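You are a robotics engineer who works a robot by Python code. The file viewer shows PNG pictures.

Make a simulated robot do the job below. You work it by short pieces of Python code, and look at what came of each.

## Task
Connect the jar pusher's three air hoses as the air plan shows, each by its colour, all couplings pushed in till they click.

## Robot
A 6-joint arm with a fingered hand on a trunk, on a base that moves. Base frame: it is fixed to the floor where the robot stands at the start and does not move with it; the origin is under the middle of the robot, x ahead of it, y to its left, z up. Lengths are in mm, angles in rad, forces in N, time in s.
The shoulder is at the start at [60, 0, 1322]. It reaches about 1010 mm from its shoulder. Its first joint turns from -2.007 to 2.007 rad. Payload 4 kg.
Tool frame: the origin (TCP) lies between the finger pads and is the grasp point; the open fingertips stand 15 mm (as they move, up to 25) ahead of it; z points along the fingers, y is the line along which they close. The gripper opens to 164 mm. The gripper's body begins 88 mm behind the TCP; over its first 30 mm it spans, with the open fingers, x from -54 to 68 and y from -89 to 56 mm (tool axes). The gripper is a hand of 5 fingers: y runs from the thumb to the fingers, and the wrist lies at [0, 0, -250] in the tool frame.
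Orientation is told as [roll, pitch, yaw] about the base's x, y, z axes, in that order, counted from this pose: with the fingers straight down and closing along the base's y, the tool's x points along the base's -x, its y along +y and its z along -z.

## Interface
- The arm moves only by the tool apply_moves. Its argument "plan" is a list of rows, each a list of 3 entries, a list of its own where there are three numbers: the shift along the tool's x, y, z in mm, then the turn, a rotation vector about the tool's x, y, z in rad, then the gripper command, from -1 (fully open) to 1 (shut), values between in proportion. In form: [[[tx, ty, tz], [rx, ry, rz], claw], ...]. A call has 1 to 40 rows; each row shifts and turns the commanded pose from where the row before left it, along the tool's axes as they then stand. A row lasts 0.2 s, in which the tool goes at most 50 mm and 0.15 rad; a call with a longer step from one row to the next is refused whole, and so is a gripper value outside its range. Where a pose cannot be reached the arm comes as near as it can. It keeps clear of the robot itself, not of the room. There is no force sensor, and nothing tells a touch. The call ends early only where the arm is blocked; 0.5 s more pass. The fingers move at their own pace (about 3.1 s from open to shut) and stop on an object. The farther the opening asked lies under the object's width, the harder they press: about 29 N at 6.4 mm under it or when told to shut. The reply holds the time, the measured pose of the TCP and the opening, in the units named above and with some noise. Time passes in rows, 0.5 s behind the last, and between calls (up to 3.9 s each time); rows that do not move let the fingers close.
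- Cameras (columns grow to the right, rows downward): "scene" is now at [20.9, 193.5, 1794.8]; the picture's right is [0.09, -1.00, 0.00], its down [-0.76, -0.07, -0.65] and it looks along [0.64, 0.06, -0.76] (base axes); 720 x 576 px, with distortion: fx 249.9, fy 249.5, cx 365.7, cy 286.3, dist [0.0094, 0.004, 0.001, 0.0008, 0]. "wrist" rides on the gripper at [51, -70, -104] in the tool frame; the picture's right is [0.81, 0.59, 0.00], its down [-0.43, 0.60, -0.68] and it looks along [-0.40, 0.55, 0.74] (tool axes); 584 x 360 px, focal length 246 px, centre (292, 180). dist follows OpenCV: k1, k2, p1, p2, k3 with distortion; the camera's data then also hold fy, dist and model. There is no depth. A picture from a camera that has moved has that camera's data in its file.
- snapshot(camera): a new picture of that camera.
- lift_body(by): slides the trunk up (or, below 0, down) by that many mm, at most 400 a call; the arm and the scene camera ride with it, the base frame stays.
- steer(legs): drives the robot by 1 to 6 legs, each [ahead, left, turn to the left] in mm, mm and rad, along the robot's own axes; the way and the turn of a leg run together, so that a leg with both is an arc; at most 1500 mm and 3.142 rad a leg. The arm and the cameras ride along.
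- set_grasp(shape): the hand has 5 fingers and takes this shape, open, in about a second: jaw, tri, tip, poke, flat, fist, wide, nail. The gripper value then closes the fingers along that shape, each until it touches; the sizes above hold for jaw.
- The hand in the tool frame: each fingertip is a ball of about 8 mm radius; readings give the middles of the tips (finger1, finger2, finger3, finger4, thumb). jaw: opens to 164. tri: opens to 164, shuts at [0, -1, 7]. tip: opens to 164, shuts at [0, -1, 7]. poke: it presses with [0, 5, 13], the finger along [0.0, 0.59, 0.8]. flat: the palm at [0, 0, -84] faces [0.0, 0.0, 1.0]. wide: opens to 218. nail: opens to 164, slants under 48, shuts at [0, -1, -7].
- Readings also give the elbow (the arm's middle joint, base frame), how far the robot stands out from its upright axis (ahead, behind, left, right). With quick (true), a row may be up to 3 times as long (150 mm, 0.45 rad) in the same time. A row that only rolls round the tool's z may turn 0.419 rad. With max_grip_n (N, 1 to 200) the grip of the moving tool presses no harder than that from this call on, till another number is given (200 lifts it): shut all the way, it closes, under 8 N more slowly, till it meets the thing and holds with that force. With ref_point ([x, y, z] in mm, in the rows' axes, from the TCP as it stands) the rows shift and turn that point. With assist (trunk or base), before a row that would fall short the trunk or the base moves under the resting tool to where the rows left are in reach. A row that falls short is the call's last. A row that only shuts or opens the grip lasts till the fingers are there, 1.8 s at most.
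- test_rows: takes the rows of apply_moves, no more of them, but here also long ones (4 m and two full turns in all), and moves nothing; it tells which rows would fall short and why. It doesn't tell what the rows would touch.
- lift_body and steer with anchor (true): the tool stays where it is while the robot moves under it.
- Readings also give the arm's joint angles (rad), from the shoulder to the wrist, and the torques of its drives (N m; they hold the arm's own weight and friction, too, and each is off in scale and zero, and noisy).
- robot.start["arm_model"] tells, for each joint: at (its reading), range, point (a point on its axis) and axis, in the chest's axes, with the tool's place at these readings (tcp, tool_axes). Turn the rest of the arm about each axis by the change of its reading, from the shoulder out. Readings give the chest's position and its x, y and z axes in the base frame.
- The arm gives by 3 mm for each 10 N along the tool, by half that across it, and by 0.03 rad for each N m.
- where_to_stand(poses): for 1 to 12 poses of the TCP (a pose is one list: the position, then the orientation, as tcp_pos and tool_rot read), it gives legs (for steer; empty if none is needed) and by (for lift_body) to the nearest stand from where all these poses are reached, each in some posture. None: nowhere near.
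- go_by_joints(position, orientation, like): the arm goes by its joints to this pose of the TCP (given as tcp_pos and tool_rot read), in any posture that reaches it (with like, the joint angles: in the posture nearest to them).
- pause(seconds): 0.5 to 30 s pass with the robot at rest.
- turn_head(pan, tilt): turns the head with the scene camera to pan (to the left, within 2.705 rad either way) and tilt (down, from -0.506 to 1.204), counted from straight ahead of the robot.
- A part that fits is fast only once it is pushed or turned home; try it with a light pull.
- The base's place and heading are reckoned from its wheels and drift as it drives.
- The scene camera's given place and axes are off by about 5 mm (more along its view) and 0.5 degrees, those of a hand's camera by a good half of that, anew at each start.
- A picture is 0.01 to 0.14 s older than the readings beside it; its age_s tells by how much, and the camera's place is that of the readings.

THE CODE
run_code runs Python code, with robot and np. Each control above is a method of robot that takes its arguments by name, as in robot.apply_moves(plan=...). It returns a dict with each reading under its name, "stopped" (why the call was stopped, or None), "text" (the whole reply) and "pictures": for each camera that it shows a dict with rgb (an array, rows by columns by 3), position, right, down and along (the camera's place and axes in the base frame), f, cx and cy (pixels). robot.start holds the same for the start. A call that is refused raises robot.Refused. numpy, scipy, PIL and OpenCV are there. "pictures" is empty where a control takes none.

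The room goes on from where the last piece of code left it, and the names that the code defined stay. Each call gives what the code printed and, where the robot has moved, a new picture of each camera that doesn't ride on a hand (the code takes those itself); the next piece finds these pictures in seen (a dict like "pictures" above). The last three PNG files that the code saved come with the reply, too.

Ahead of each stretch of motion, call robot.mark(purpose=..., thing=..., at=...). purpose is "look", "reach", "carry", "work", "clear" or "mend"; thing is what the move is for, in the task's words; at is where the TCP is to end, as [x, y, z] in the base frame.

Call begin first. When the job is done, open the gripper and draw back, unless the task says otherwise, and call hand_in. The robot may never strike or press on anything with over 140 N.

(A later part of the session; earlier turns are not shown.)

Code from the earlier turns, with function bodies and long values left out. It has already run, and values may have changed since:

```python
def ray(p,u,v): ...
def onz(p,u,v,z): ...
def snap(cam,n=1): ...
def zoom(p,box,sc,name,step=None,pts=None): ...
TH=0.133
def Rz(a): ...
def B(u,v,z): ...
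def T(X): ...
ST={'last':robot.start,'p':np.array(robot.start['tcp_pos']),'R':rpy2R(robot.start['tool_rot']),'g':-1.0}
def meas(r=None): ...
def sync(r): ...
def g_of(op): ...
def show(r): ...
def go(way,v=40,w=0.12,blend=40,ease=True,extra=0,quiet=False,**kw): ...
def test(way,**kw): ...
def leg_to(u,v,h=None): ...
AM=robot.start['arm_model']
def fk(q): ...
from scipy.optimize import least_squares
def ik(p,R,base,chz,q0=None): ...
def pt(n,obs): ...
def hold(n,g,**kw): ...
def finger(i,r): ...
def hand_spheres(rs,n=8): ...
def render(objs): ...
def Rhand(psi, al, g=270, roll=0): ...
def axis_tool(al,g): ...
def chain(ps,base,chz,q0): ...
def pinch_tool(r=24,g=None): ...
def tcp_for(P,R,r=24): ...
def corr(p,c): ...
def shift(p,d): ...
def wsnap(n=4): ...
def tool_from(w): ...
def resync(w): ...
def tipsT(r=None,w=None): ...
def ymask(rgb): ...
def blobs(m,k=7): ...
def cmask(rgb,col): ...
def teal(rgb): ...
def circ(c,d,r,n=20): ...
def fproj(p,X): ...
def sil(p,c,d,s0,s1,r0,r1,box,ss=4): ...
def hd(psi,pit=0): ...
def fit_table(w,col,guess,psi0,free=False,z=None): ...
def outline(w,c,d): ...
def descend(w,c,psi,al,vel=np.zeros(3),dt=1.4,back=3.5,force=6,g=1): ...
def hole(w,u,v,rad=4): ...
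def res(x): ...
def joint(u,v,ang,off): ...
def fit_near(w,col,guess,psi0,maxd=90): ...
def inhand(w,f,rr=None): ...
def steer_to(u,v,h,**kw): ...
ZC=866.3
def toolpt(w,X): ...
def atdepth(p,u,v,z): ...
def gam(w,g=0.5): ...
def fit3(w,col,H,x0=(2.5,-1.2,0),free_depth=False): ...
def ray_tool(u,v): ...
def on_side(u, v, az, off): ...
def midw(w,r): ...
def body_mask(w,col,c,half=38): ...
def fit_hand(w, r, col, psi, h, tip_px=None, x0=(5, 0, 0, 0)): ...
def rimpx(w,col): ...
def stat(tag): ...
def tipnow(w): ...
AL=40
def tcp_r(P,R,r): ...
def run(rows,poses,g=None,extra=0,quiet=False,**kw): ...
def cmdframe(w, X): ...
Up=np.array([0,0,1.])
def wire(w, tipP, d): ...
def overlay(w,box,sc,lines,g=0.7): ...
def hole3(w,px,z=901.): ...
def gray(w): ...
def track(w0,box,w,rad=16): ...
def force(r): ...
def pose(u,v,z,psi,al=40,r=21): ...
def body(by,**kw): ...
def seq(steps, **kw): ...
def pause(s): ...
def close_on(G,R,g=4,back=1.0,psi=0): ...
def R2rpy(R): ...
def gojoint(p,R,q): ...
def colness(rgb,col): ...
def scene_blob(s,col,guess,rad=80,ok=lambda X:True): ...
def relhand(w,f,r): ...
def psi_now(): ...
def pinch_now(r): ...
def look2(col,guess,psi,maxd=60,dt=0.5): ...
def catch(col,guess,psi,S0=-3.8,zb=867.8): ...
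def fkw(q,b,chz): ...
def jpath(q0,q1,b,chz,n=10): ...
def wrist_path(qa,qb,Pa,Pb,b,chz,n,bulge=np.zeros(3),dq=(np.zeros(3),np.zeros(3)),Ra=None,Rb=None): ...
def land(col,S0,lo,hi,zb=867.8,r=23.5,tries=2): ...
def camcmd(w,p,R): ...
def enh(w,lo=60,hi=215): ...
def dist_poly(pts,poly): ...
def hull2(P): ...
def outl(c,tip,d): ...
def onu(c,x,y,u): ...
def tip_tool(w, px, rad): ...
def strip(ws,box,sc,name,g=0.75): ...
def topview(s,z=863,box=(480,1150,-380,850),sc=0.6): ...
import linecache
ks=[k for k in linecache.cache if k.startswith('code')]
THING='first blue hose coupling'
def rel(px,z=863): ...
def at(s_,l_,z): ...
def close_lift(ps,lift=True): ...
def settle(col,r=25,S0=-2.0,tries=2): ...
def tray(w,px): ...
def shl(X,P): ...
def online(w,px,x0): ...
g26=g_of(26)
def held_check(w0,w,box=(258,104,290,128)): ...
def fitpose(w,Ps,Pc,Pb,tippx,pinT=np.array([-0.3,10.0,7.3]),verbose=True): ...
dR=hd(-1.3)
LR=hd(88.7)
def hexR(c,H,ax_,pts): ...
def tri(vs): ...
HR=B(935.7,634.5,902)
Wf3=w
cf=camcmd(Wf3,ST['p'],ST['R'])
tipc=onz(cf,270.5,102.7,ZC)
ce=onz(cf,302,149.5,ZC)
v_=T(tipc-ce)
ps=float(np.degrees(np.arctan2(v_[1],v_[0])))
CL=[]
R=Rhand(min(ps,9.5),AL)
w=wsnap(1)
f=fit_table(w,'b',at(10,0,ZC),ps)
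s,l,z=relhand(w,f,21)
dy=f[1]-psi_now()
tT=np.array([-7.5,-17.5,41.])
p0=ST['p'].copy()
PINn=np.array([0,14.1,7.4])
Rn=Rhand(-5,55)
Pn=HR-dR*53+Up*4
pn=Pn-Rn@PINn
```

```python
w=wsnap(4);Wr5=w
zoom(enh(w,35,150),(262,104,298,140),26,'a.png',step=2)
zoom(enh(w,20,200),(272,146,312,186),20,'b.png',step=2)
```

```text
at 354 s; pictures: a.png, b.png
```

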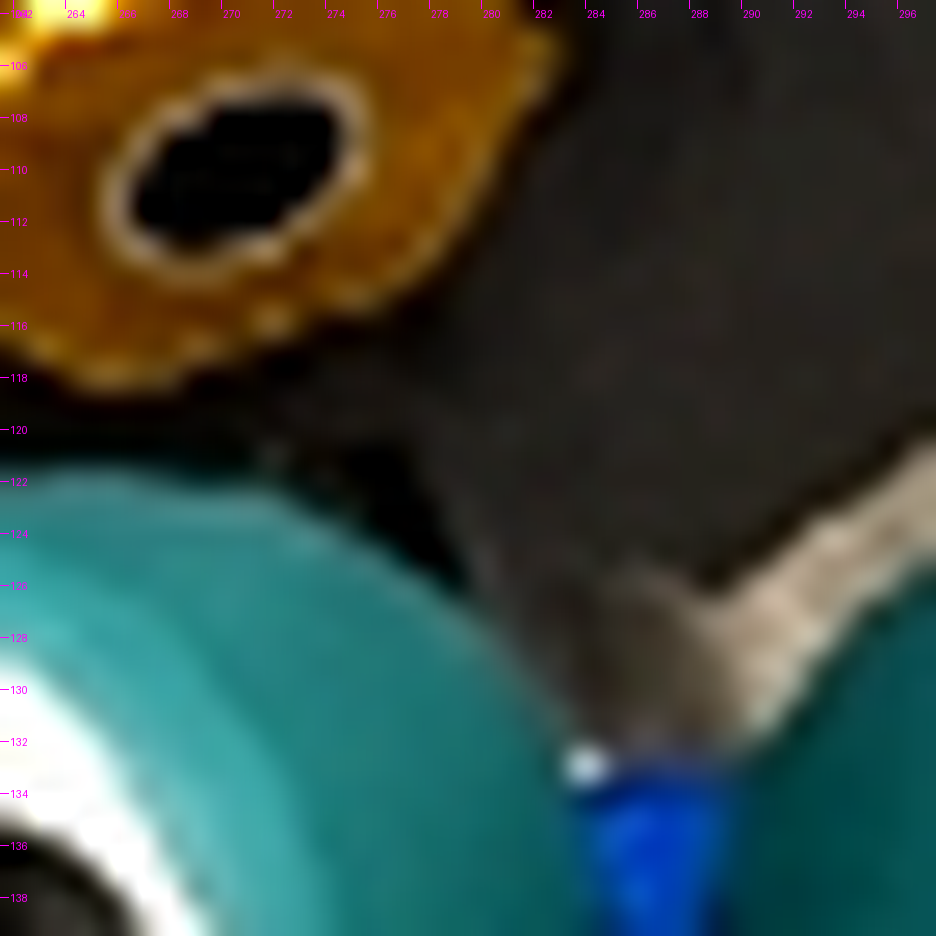

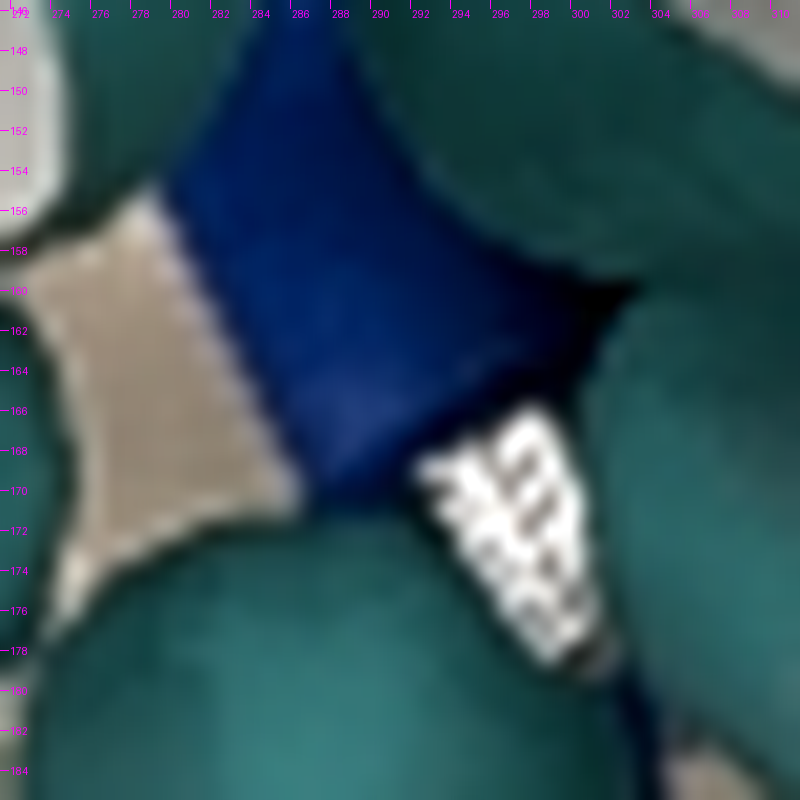

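```python
def fitpose2(w,Ps,Pc,Pb,tippx,conepx,pinT,h0=1.5,verbose=True):
    c=camcmd(w,ST['p'],ST['R']);pin=ST['p']+ST['R']@pinT;best=None
    o,dr=ray(c,*tippx);dr=dr/np.linalg.norm(dr)
    def f(x,ret=False):
        d=hd(x[3],x[4]);tip=o+dr*x[0]+c['right']*x[1]+c['down']*x[2]+d*2.5;a,b,cc=outl(c,tip,d)
        r=np.r_[dist_poly(np.array(Ps),a) if len(Ps) else [],dist_poly(np.array(Pc),b) if len(Pc) else [],dist_poly(np.array(Pb),cc) if len(Pb) else []]
        if conepx is not None: r=np.r_[r,0.6*(fproj(c,tip-d*43.6)[0]-conepx)]
        v=pin-tip;perp=v-d*(v@d);lat=perp@hd(x[3]+90);up=perp@hd(x[3],x[4]+90)
        if ret: return dict(tip=tip,d=d,head=round(x[3],1),pitch=round(x[4],1),ahead=round(-(v@d),1),lat=round(lat,1),h=round(up,1),tipT=ST['R'].T@(tip-ST['p']),dT=ST['R'].T@d,res=r.round(1))
        return np.r_[r,lat*0.3,(up-h0)*0.2]
    for d0 in (155,168):
        s=least_squares(f,[d0,0,0,psi_now()+3,0],x_scale=[3,1,1,3,3],jac=lambda x:np.stack([(f(x+e)-f(x-e))/(2*np.linalg.norm(e)) for e in np.diag([.5,.1,.1,.3,.5])],1))
        if best is None or s.cost<best.cost: best=s
    out=f(best.x,True)
    if verbose: print({k:(v if k not in('tip','d') else T(v).round(2)) for k,v in out.items()},'cost',round(best.cost,2))
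    return out
FP=fitpose2(Wr5,[(272,120.8),(275,119.8),(277.3,121),(279.5,124.8)],[(283,125.8),(286,125.3),(288,126.5),(290.3,130.5)],[(285,133.2),(288,133),(279.5,155),(283,162.3),(286.3,169)],(274.7,123.5),np.array([300.5,179]),np.array([0,12.9,6.6]))
c5=camcmd(Wr5,ST['p'],ST['R']);h5=hole(Wr5,270.6,110,4)
for z in (900,902,904):
    H=onz(c5,*h5,z);v=H-FP['tip'];print(z,T(H).round(1),'tip->hole',round(v@dR,1),round(v@LR,1),round(v[2],1),hexR(c5,H,dR,[(262.3,104.3),(275.8,99.5),(283.2,105.3),(277.3,114.8),(265.5,118.7),(257.3,114.3)])[1])
X=onz(c5,*h5,902);print('px/mm',[(fproj(c5,X+d)[0]-fproj(c5,X)[0]).round(2) for d in (dR,LR,Up)])
```

```text
{'tip': array([926.1 , 635.65, 905.56]), 'd': array([1.  , 0.01, 0.04]), 'head': np.float64(0.5), 'pitch': np.float64(2.1), 'ahead': np.float64(43.3), 'lat': np.float64(0.5), 'h': np.float64(3.5), 'tipT': array([ -3.73, -10.34,  43.06]), 'dT': array([-0.1 , -0.6 ,  0.79]), 'res': array([ 0. ,  0.1,  0.1,  0.1, -0.2, -0.5,  0.1,  0.5, -0. ,  0.2,  0.5,
        0.5,  0.4,  1. , -0.9])} cost 1.74
900 [937.9 636.  900. ] tip->hole 11.8 0.6 -5.6 9.59
902 [936.4 635.3 902. ] tip->hole 10.3 -0.1 -3.6 9.45
904 [934.9 634.6 904. ] tip->hole 8.9 -0.9 -1.6 9.31
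px/mm [array([-0.52, -1.14]), array([-1.12,  0.86]), array([-0.81, -0.52])]
at 354 s; pictures: none, as the robot has not moved
```

```python
p0=ST['p'].copy();J6f=1.17
robot.mark(purpose='work',thing='first blue hose coupling into the regulator port 2 BAR',at=(p0+dR*28).tolist())
go([(p0+dR*4-Up*1.9-LR*0.7,None,None),(p0+dR*11.5-Up*1.9-LR*0.7,None,None)],v=4,blend=1.5,ease=False,max_grip_n=7)
w=wsnap(3);Wr6=w;print(np.round(ST['last']['fingertips'],1).tolist())
zoom(gam(w,0.6),(255,102,300,147),21,'a.png',step=2);strip([Wr5,w],(250,100,320,195),8,'b.png',0.65)
```

```text
t 354.7 stopped None | tcp(T) [897.28 631.59 920.  ] rpy [-0.962, 0.001, 1.624] open 16.1 | err [ 1.07 -2.97  0.11] [-0.001, -0.002, 0.007]
  q [0.328, 1.218, 0.0, 1.625, -2.433, 0.721, -0.234] tau [0.35, -25.48, 0.47, -6.44, -0.06, 1.26, -0.16] base [151.8, 400.5, 0.93] chest z 1352.9
[[14.7, -5.4, 5.6], [9.7, 13.0, 6.8], [-9.1, 13.1, 7.1], [-15.3, -5.3, 7.3], [0.7, -15.9, 6.9]]
at 355 s; pictures: scene, a.png, b.png
```

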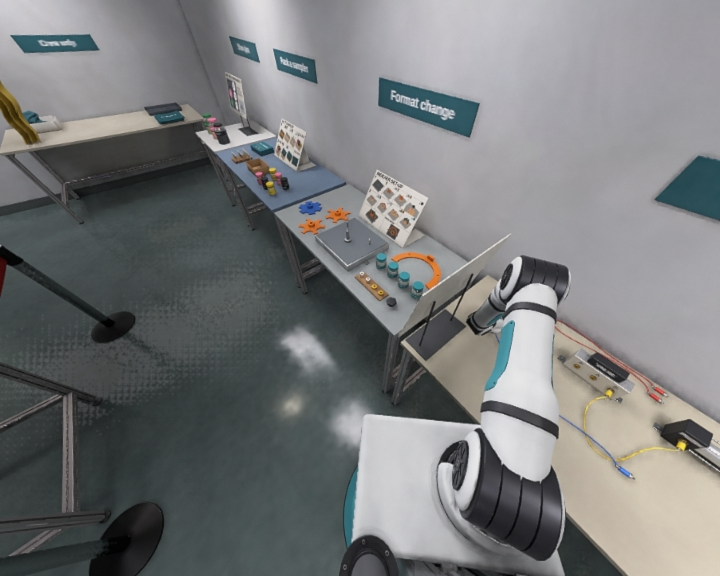

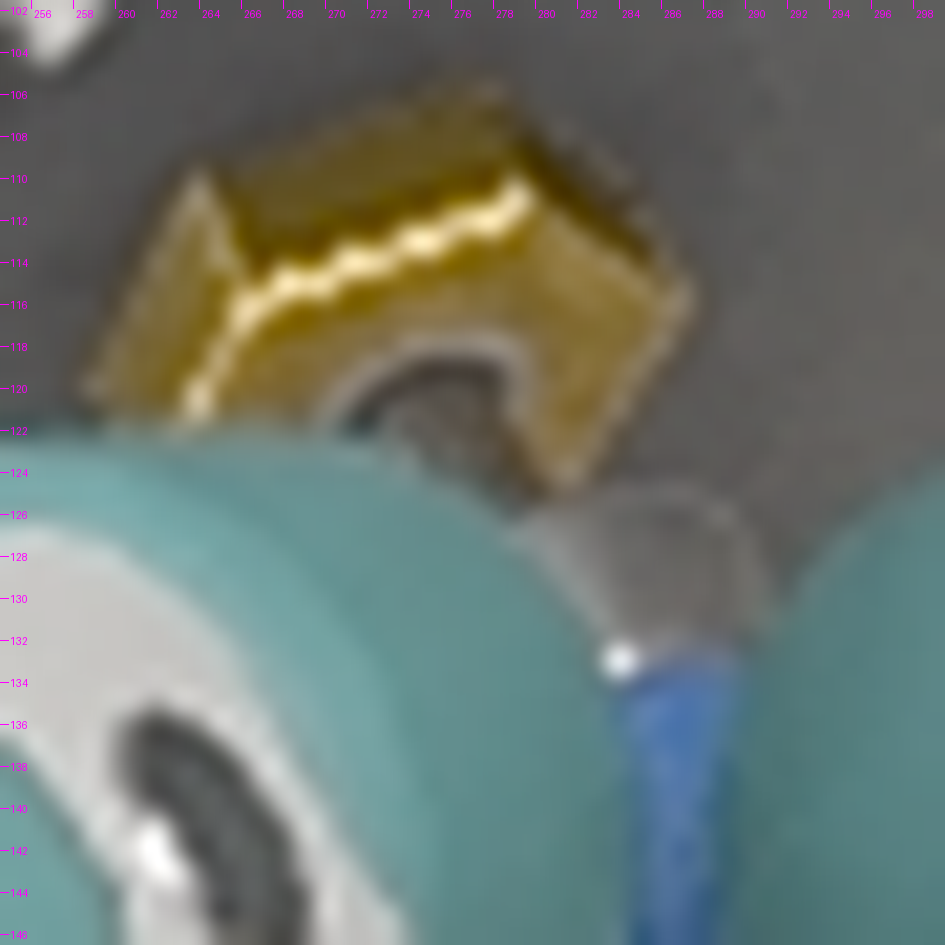

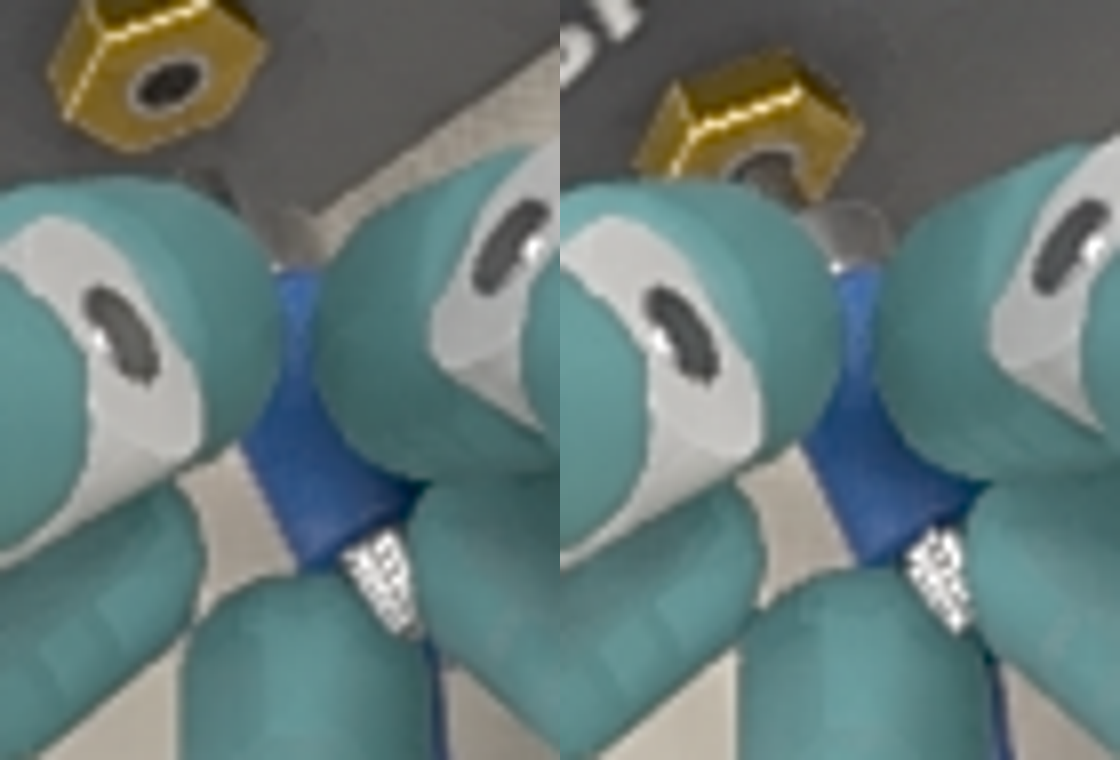

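```python
r=go([(ST['p']+dR*4+LR*0.3,None,None)],v=4,ease=False,max_grip_n=7,quiet=True)
Wr7=wsnap(2);print(r['time_s'],'F',round((r['joint torques'][5]-J6f)/0.145,1),r['joint torques'],np.round(r['fingertips'],1).tolist())
zoom(gam(Wr7,0.6),(255,102,300,147),21,'a.png',step=2);strip([Wr6,Wr7],(250,100,320,195),8,'b.png',0.65)
```

```text
355.5 F 3.9 [0.86, -26.69, 0.4, -8.02, -0.28, 1.74, -0.07] [[14.7, -5.4, 5.6], [9.1, 12.3, 6.3], [-10.4, 12.5, 6.2], [-15.3, -5.3, 7.3], [0.7, -15.9, 6.9]]
at 355 s; pictures: scene, a.png, b.png
```

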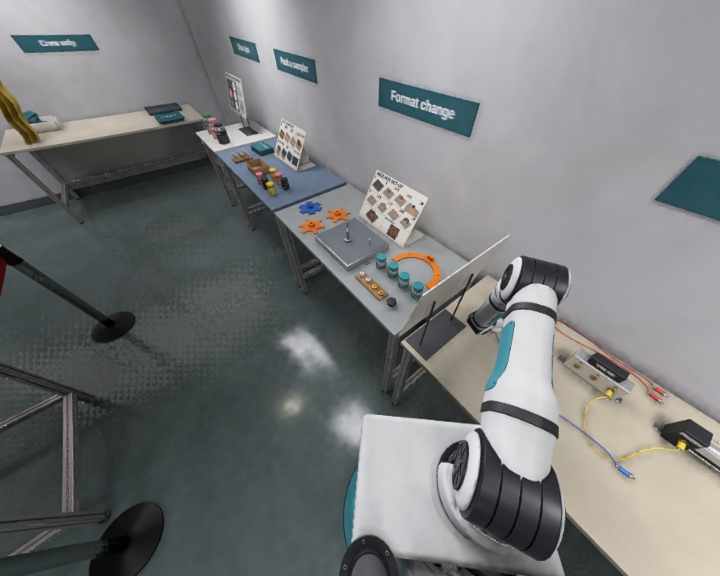

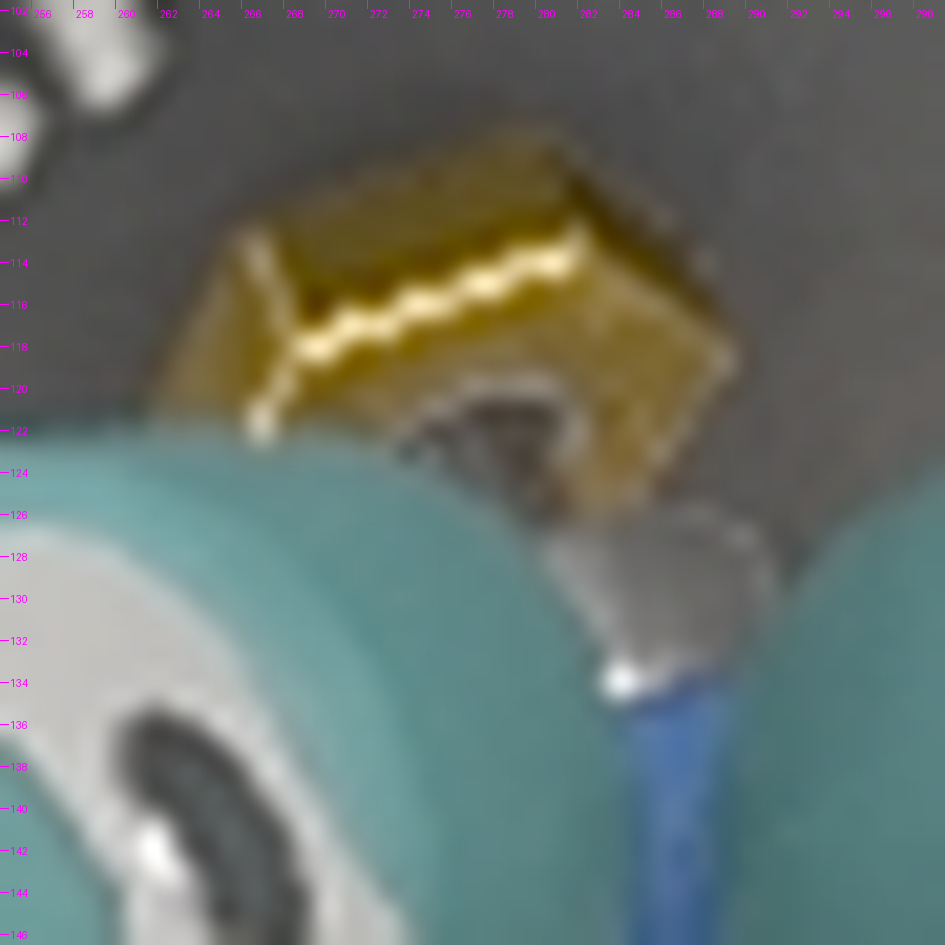

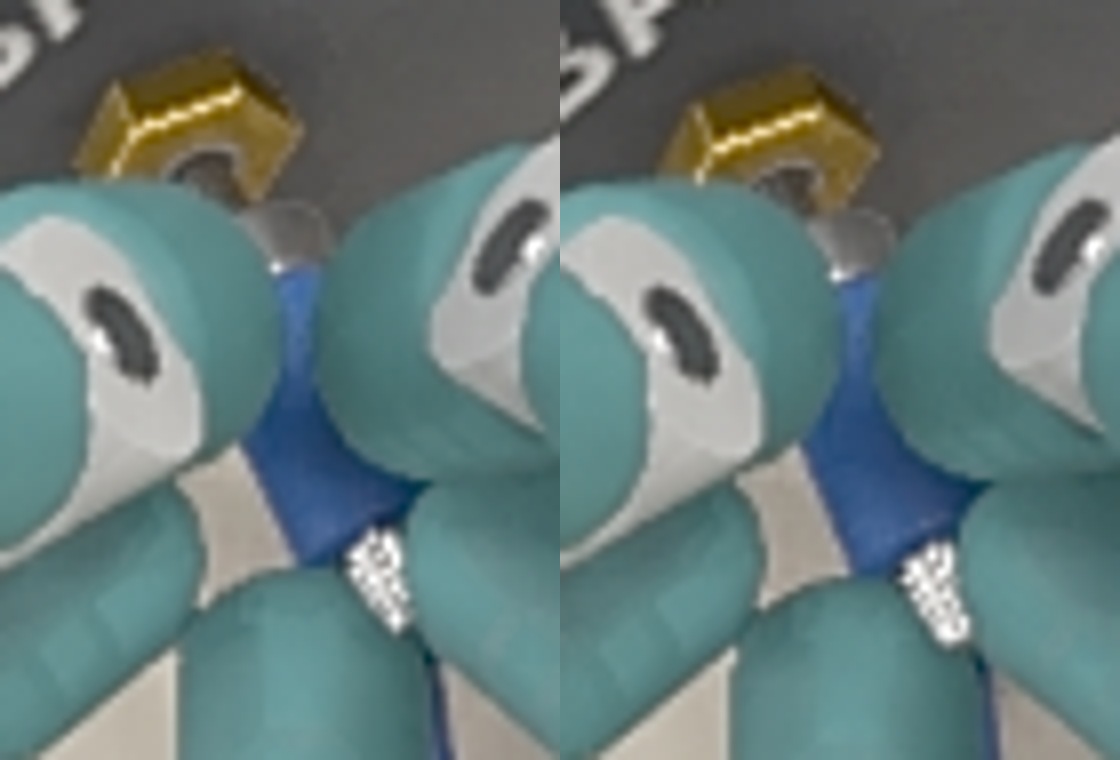

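```python
WS=[Wr7];Fs=[3.9]
for i in range(3):
    r=go([(ST['p']+dR*3.5+Up*0.9,None,None)],v=4,ease=False,max_grip_n=7,quiet=True)
    WS.append(wsnap(1));F=(r['joint torques'][5]-J6f)/0.145;print(r['time_s'],'F',round(F,1),r['joint torques'],r['opening'],np.round(r['fingertips'],1).tolist())
    if F>20 or F<Fs[-1]: break
    Fs.append(F)
strip(WS,(258,102,312,192),6,'a.png',0.62)
```

```text
356.0 F 7.4 [1.57, -27.92, 0.23, -9.29, -0.22, 2.25, -0.15] 16.5 [[14.7, -5.4, 5.6], [9.2, 14.0, 7.4], [-8.6, 14.3, 6.7], [-15.3, -5.3, 7.3], [0.7, -15.9, 6.9]]
356.6 F 11.3 [2.46, -30.2, 0.35, -11.34, -0.42, 2.81, -0.13] 16.4 [[14.7, -5.4, 5.6], [10.1, 14.8, 7.0], [-8.8, 14.7, 6.9], [-15.3, -5.3, 7.3], [0.7, -15.9, 6.9]]
357.3 F 14.4 [3.24, -31.24, 0.39, -12.6, -0.39, 3.26, -0.13] 16.8 [[14.7, -5.4, 5.6], [9.7, 13.1, 6.2], [-9.5, 13.1, 6.3], [-15.3, -5.3, 7.3], [0.7, -15.9, 6.9]]
at 357 s; pictures: scene, a.png
```

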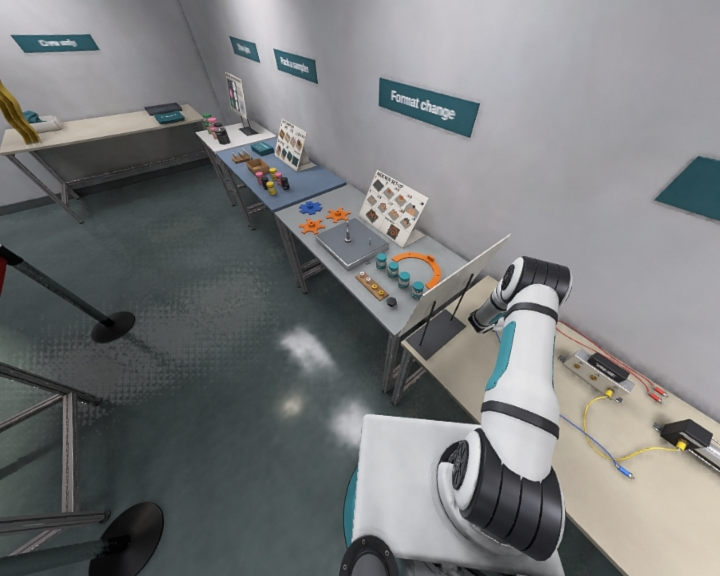

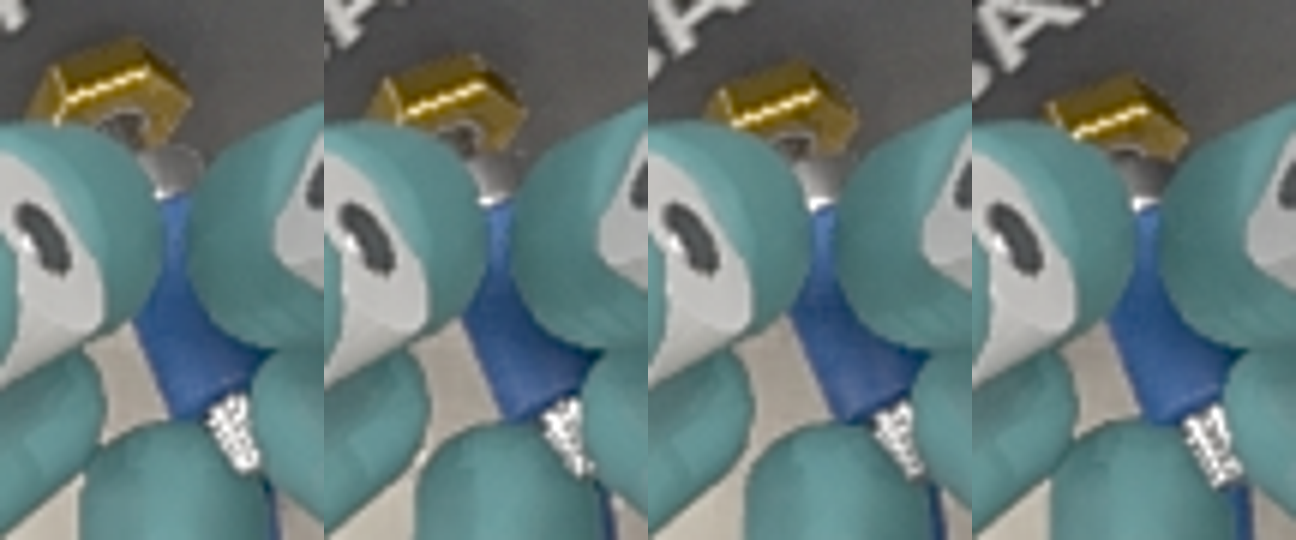

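```python
WS=[WS[-1]];Fs=[14.4]
for i in range(4):
    r=go([(ST['p']+dR*3.5+Up*0.5,None,None)],v=4,ease=False,max_grip_n=7,quiet=True)
    WS.append(wsnap(1));F=(r['joint torques'][5]-J6f)/0.145;print(r['time_s'],'F',round(F,1),r['joint torques'],r['opening'],np.round(r['fingertips'],1).tolist())
    if F>23: break
    Fs.append(F)
strip(WS,(262,106,312,192),5,'a.png',0.62)
```

```text
358.0 F 14.3 [3.02, -30.32, 0.54, -12.92, -0.7, 3.25, -0.06] 16.3 [[14.7, -5.4, 5.6], [9.7, 13.1, 7.2], [-9.3, 13.5, 7.2], [-15.3, -5.3, 7.3], [0.7, -15.9, 6.9]]
358.6 F 18.1 [3.9, -33.15, 0.26, -14.86, -0.84, 3.79, -0.07] 16.3 [[14.7, -5.4, 5.6], [9.7, 13.1, 7.2], [-9.1, 13.2, 6.5], [-15.3, -5.3, 7.3], [0.7, -15.9, 6.9]]
359.0 F 23.1 [6.07, -33.77, 0.43, -17.12, -0.9, 4.52, -0.05] 16.6 [[14.7, -5.4, 5.6], [11.1, 14.3, 6.7], [-9.1, 13.2, 6.5], [-15.3, -5.3, 7.3], [0.7, -15.9, 6.9]]
at 359 s; pictures: scene, a.png
```

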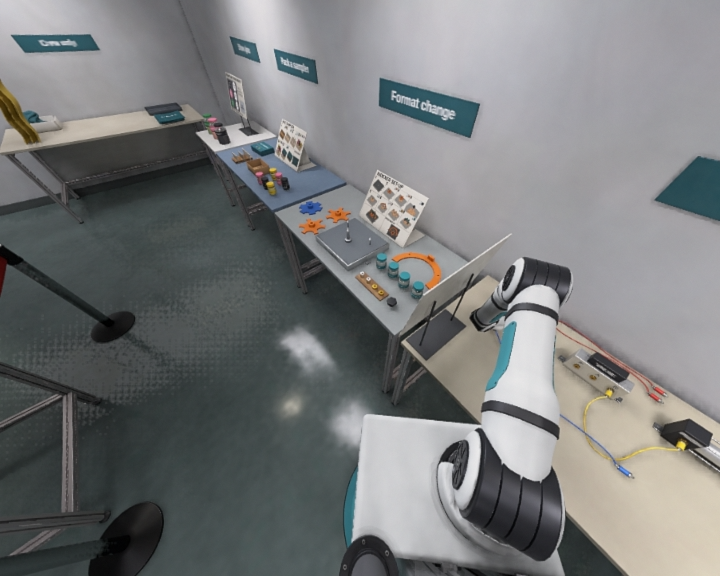

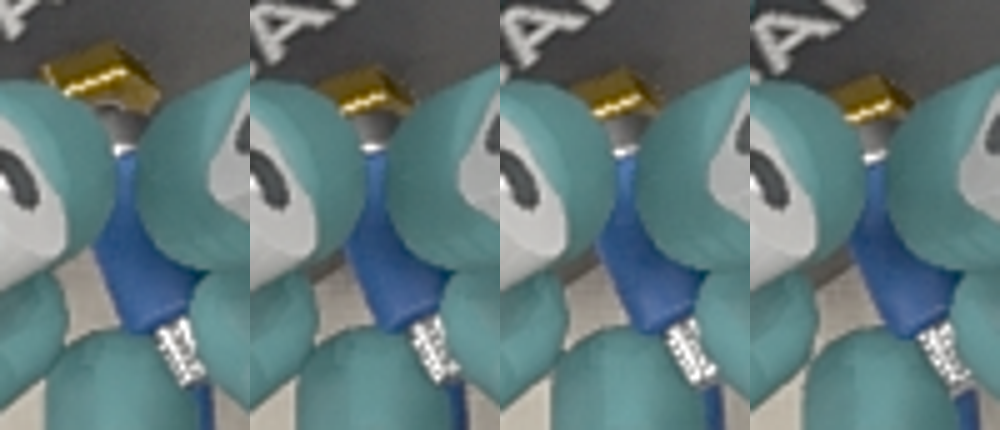

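```python
p0=ST['p'].copy()
robot.mark(purpose='work',thing='first blue hose coupling, light pull',at=(p0-dR*22-Up*3.5).tolist())
r=go([(p0-dR*15-Up*3,None,None),(p0-dR*22-Up*3.8,None,None)],v=7,blend=2,max_grip_n=7,quiet=True)
W9=wsnap(2);print(r['time_s'],'F',round((r['joint torques'][5]-J6f)/0.145,1),r['joint torques'],r['opening'],np.round(r['fingertips'],1).tolist())
strip([WS[-1],W9],(255,100,315,195),9,'a.png',0.62)
S6_=snap('scene',4);zoom(S6_,(560,380,700,510),7,'b.png')
```

```text
360.7 F -0.1 [-0.68, -25.51, 0.54, -5.88, -0.08, 1.16, -0.07] 16.5 [[14.7, -5.4, 5.6], [5.4, 10.6, 4.2], [-9.4, 10.1, 4.9], [-15.3, -5.3, 7.3], [0.7, -15.9, 6.9]]
at 361 s; pictures: scene, a.png, b.png
```

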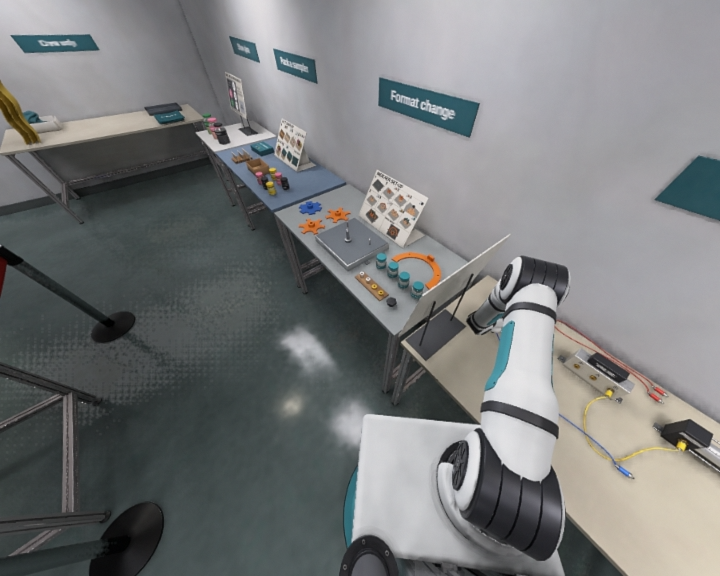

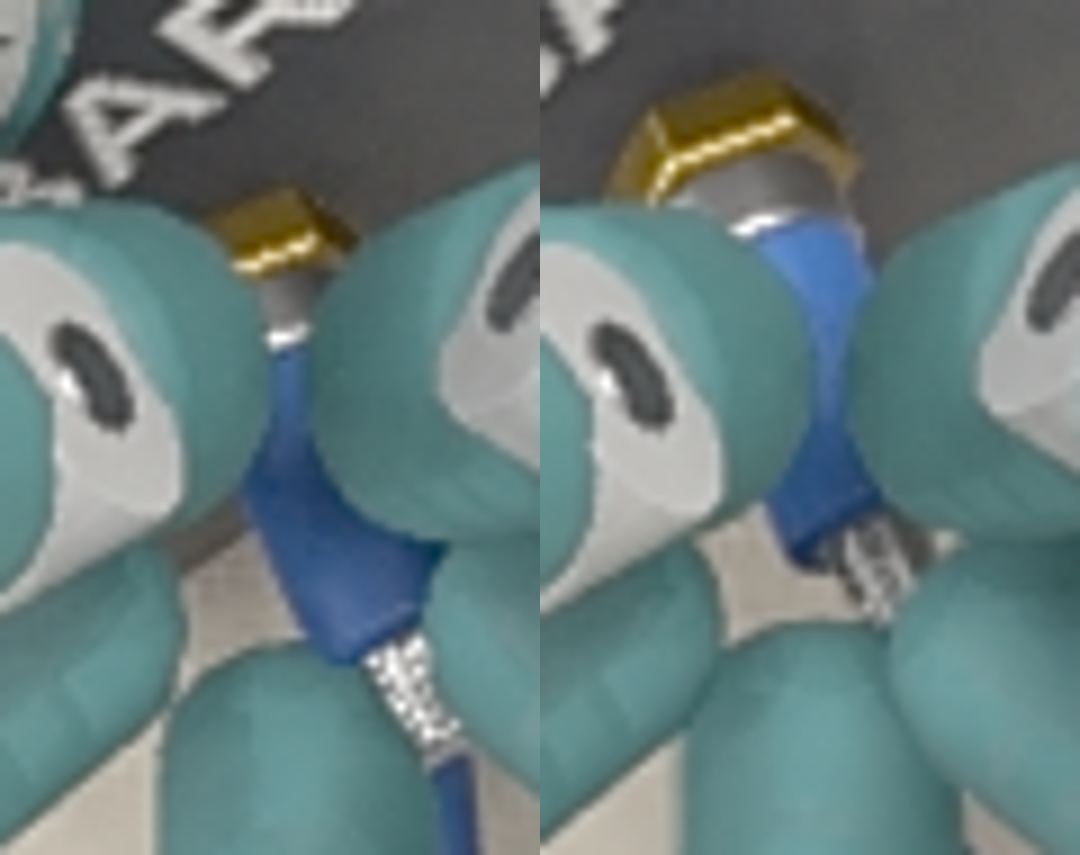

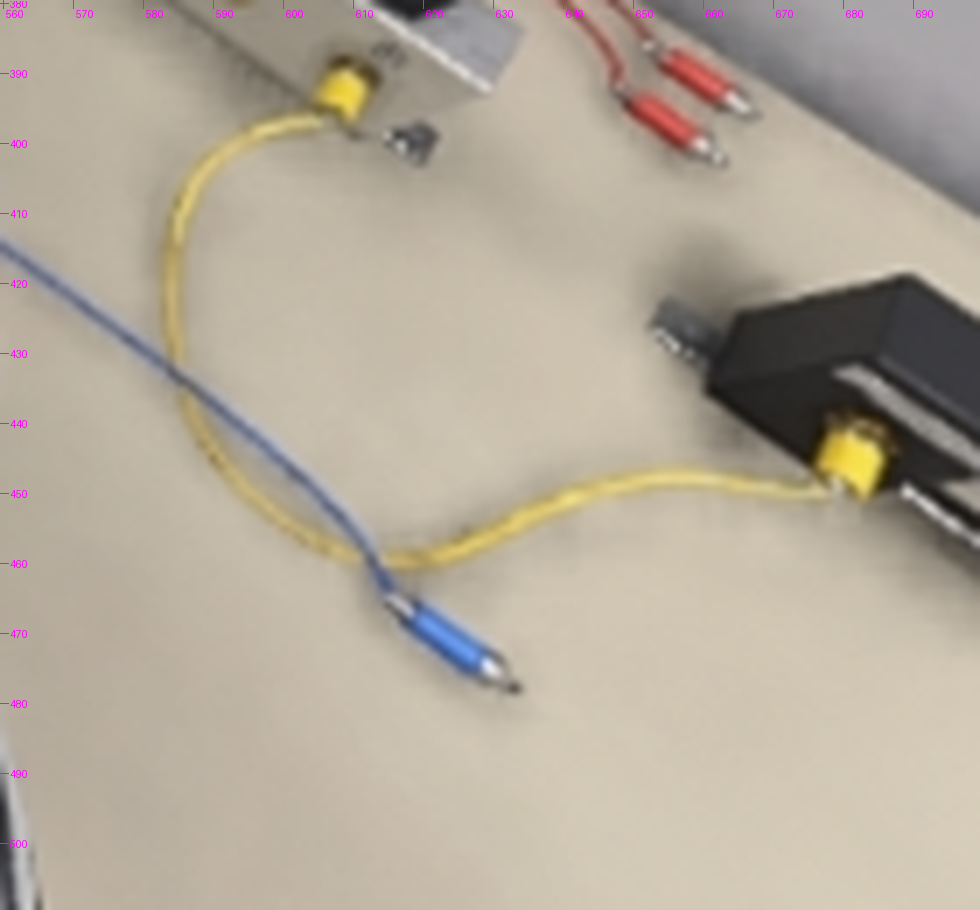

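```python
for n,px in dict(body=(624,471.3),tip=(633.5,477.7),tail=(615,465),y1=(606,458),y2=(612,459.5),y3=(620,459.5),y4=(627,457)).items(): print(n,T(onz(S6_,*px,ZC if n[0]!='y' else 862)).round(1))
print(robot.start['stands out'],robot.start['chest position'],robot.start['trunk travel left (down, up)'],ST['last']['trunk travel left (down, up)'])
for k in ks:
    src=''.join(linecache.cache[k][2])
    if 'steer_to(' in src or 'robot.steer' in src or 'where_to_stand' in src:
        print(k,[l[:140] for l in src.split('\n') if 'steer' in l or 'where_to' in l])
zoom(robot.start['pictures']['wrist'],(0,0,584,360),2,'a.png')
zoom(robot.start['pictures']['scene'],(0,0,720,576),1.6,'b.png')
```

```text
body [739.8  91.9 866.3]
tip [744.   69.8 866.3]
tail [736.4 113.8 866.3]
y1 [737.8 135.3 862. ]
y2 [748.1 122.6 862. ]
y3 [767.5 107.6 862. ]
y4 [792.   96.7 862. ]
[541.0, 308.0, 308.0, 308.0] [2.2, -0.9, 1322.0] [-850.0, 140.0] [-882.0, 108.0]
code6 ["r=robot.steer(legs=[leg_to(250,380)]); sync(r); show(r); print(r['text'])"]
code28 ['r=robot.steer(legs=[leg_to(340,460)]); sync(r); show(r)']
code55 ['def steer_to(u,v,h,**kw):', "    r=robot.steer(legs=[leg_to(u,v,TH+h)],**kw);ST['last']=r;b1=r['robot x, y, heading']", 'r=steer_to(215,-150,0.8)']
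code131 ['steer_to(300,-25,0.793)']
at 361 s; pictures: a.png, b.png
```

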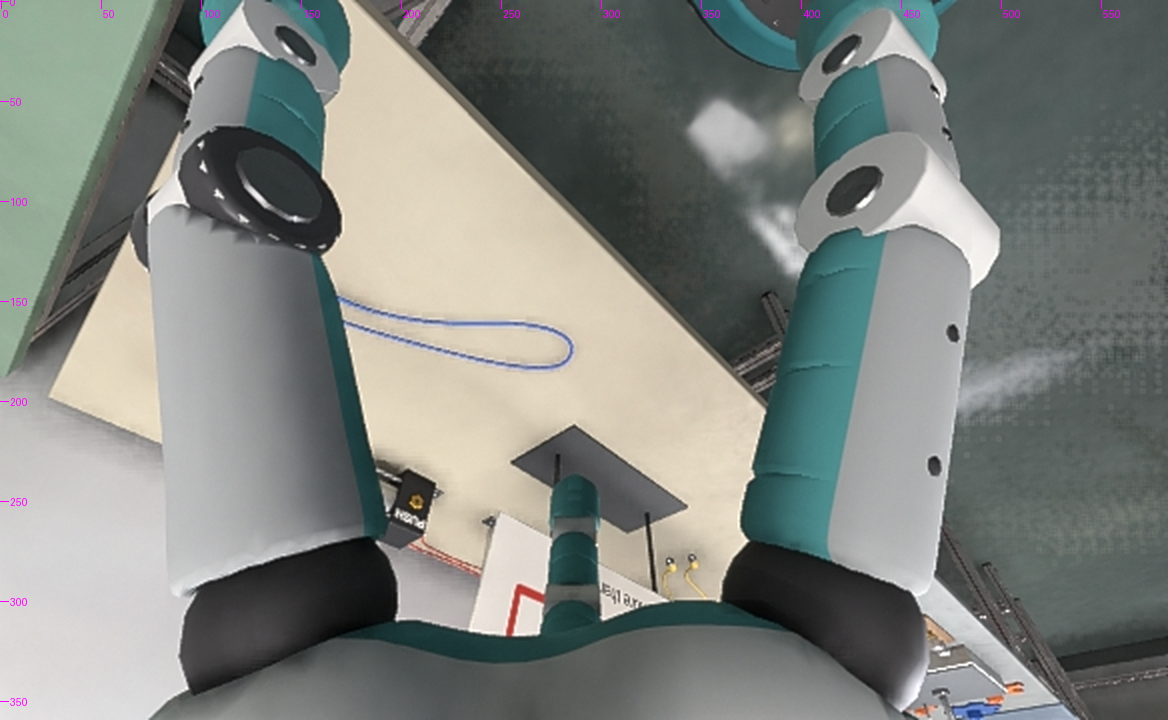

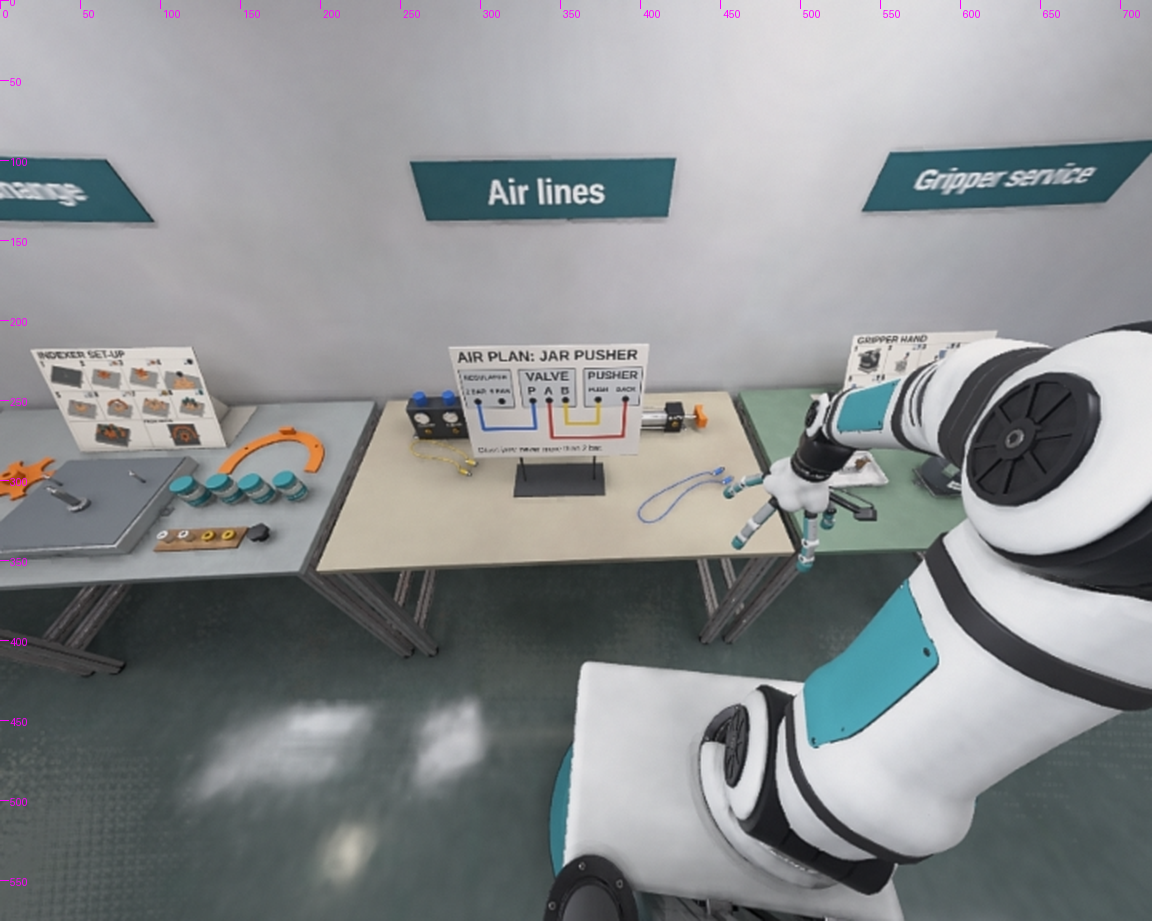

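```python
q0=ST['last']['joint angles']
for ub,vb,hb,chz_ in [(390,70,0,1354),(350,70,0,1354),(350,70,0,1280),(380,70,0.4,1354)]:
    bn=[*B(ub,vb,0)[:2],TH+hb];print('base',ub,vb,hb,chz_)
    for n,(p,R) in dict(b2=pose(737,110,866,-80,40),b2up=pose(745,150,930,-70,42),P=(B(890,338,920),Rhand(-5,55)),P2=(B(915,338,920),Rhand(-5,55)),A=(B(890,284,920),Rhand(-5,55)),r1=pose(1067,130,866,-90,40),r1look=pose(1067,180,905,-90,40)).items():
        q,e,l,pts=ik(p,R,bn,chz_,[0,1.1,0,1.9,-2.0,0.7,-0.1]);print('  ',n,q.round(2),e,l,'elbow',T(pts[3]).round(),'wrist',T(pts[5]).round())
print(AM['range'])
```

```text
base 390 70 0 1354
   b2 [-0.63  1.1   0.    2.16 -1.25  0.65  0.17] 0.0 0.41 elbow [ 717.  265. 1480.] wrist [ 711.  260. 1074.]
   b2up [-0.76  0.92  0.    2.24 -1.18  0.72  0.03] 0.0 0.32 elbow [ 669.  279. 1537.] wrist [ 691.  300. 1132.]
   P [-0.88  1.14  0.    2.01 -2.18  0.96  0.01] 0.0 0.45 elbow [ 663.  329. 1468.] wrist [ 686.  356. 1063.]
   P2 [-0.83  1.14  0.    1.97 -2.21  0.94 -0.03] 0.0 0.47 elbow [ 676.  318. 1466.] wrist [ 711.  356. 1063.]
   A [-0.78  1.13  0.    2.12 -2.33  1.03  0.09] 0.0 0.38 elbow [ 688.  305. 1470.] wrist [ 686.  302. 1063.]
   r1 [-0.33  1.48  0.    0.93 -0.74  1.13 -0.77] 0.0 0.29 elbow [ 784.  185. 1349.] wrist [1067.  282. 1074.]
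   r1look [-0.4   1.43  0.    0.92 -0.68  1.21 -0.78] 0.0 0.2 elbow [ 775.  208. 1367.] wrist [1067.  332. 1113.]
base 350 70 0 1354
   b2 [-0.56  1.1   0.    2.08 -1.22  0.69  0.05] 0.0 0.49 elbow [ 690.  247. 1479.] wrist [ 711.  260. 1074.]
   b2up [-0.69  0.93  0.    2.17 -1.19  0.75 -0.07] 0.0 0.4 elbow [ 646.  263. 1534.] wrist [ 691.  300. 1132.]
   P [-0.8   1.15  0.    1.94 -2.22  0.93 -0.05] 0.0 0.49 elbow [ 643.  312. 1465.] wrist [ 686.  356. 1063.]
   P2 [-0.76  1.15  0.    1.89 -2.24  0.9  -0.09] 0.0 0.52 elbow [ 654.  302. 1462.] wrist [ 711.  356. 1063.]
   A [-0.7   1.13  0.    2.04 -2.37  0.98  0.03] 0.0 0.43 elbow [ 666.  285. 1469.] wrist [ 686.  302. 1063.]
   r1 [-0.31  1.64  0.    0.6  -0.7   1.25 -0.91] 0.0 0.17 elbow [ 741.  177. 1292.] wrist [1067.  282. 1074.]
   r1look [-0.38  1.6   0.    0.57 -0.66  1.34 -0.91] 0.0 0.08 elbow [ 735.  200. 1306.] wrist [1067.  332. 1113.]
base 350 70 0 1280
   b2 [-0.56  0.88  0.    2.21 -1.13  0.72 -0.07] 0.0 0.36 elbow [ 659.  228. 1475.] wrist [ 711.  260. 1074.]
   b2up [-0.69  0.7   0.    2.27 -1.07  0.8  -0.22] 0.0 0.3 elbow [ 608.  233. 1524.] wrist [ 691.  300. 1132.]
   P [-0.8   0.93  0.    2.08 -2.17  0.88 -0.13] 0.0 0.49 elbow [ 622.  290. 1459.] wrist [ 686.  356. 1063.]
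   P2 [-0.76  0.95  0.    2.02 -2.19  0.85 -0.17] 0.0 0.54 elbow [ 633.  282. 1455.] wrist [ 711.  356. 1063.]
   A [-0.7   0.91  0.    2.18 -2.33  0.93 -0.04] 0.0 0.39 elbow [ 641.  264. 1465.] wrist [ 686.  302. 1063.]
   r1 [-0.31  1.41  0.    0.85 -0.71  1.23 -0.9 ] 0.0 0.18 elbow [ 746.  178. 1300.] wrist [1067.  282. 1074.]
   r1look [-0.38  1.38  0.    0.8  -0.66  1.33 -0.91] 0.0 0.08 elbow [ 737.  201. 1310.] wrist [1067.  332. 1113.]
base 380 70 0.4 1354
   b2 [-0.15  1.1   0.    2.16 -1.34  0.66  0.18] 0.0 0.41 elbow [ 718.  264. 1480.] wrist [ 711.  260. 1074.]
   b2up [-0.28  0.92  0.    2.26 -1.27  0.72  0.05] 0.0 0.31 elbow [ 671.  284. 1538.] wrist [ 691.  300. 1132.]
   P [-0.41  1.13  0.    2.03 -2.26  0.98  0.02] 0.0 0.44 elbow [ 666.  335. 1469.] wrist [ 686.  356. 1063.]
   P2 [-0.36  1.14  0.    1.99 -2.28  0.95 -0.01] 0.0 0.46 elbow [ 678.  325. 1467.] wrist [ 711.  356. 1063.]
   A [-0.29  1.13  0.    2.13 -2.41  1.04  0.09] 0.0 0.37 elbow [ 692.  307. 1469.] wrist [ 686.  302. 1063.]
   r1 [ 0.11  1.5   0.    0.89 -0.75  1.13 -0.82] 0.0 0.29 elbow [ 774.  194. 1341.] wrist [1067.  282. 1074.]
   r1look [ 0.04  1.44  0.    0.88 -0.7   1.21 -0.82] 0.0 0.21 elbow [ 766.  218. 1361.] wrist [1067.  332. 1113.]
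[[-1.95477, 1.95477], [-0.31416, 2.70526], [0.0, 0.0], [0.03491, 2.56563], [-2.86234, 2.86234], [-1.41372, 1.41372], [-3.00197, 3.00197]]
at 361 s; pictures: none, as the robot has not moved
```

```python
THING='second blue hose coupling'
b0=ST['last']['robot x, y, heading'];b1=[*B(392,65,0)[:2],TH+0.4]
Rl=Rhand(-80,AL);pl=tcp_r(B(731,141,900),Rl,22)
Rr=Rz(b0[2]-b1[2]);ppre=Rr@(pl+Up*45-[b1[0],b1[1],0])+[b0[0],b0[1],0];Rpre=Rr@Rl;print(T(ppre))
p0=ST['p'].copy();g28=g_of(28);g31=g_of(31)
way=[(B(800,612,985),Rhand(-14,50),None),(ppre,Rpre,g28)]
for o in chain([(p0,ST['R'])]+[(a,b_) for a,b_,_ in way],b0,1353,ST['last']['joint angles']): print(o)
robot.mark(purpose='clear',thing='first blue hose coupling',at=(p0+Up*45-dR*22).tolist())
seq([(p0+Up*1,None,g31),(p0+Up*5-dR*1,None,g31),(p0+Up*20-dR*7,None,g31),(p0+Up*42-dR*24,Rhand(-6,54),g31)],max_grip_n=30,quiet=True)
Wy=wsnap(1)
robot.mark(purpose='reach',thing=THING,at=pl.tolist())
go(way,v=45,w=0.12,blend=40)
r=steer_to(392,65,0.4)
w=wsnap(3);Wl=w
zoom(gam(Wy,0.7),(170,40,410,240),4,'b.png');zoom(gam(w,0.8),(120,0,460,300),3.5,'a.png')
```

```text
[491.76 570.31 961.8 ]
([0.22, 0.94, 0.0, 1.97, -2.14, 0.73, -0.26], 'minlim', 0.48, 'jump', 0.05, 'err', 0, 'elbow', [503.0, 586.0, 1530.0], 'wrist', [614.0, 658.0, 1146.0])
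([-0.27, 0.85, 0.0, 2.3, -1.08, 0.7, 0.0], 'minlim', 0.27, 'jump', 0.1, 'err', 0, 'elbow', [386.0, 672.0, 1558.0], 'wrist', [405.0, 705.0, 1153.0])
t 365.2 stopped None | tcp(T) [492.65 565.57 961.8 ] rpy [-0.7, -0.006, 0.706] open 29.3 | err [ 0.89 -4.75 -0.  ] [0.002, -0.006, 0.001]
  q [-0.253, 0.846, 0.0, 2.316, -1.124, 0.688, 0.04] tau [0.07, -17.74, 0.36, -1.7, 0.17, 0.84, -0.09] base [151.8, 400.5, 0.93] chest z 1353.5
t 368.0 stopped None | tcp(T) [731.55 130.34 959.6 ] rpy [-0.7, -0.003, 0.315] open 29.3 | err [ 1.03 -6.   -2.2 ] [-0.001, -0.003, 0.006]
  q [-0.253, 0.848, 0.0, 2.313, -1.121, 0.691, 0.035] tau [-0.93, -17.38, 0.64, -1.11, 0.12, 0.88, -0.05] base [377.4, 120.1, 0.534] chest z 1353.5
  base(T) [389.99  68.99   0.  ] 0.401
at 368 s; pictures: scene, b.png, a.png
```

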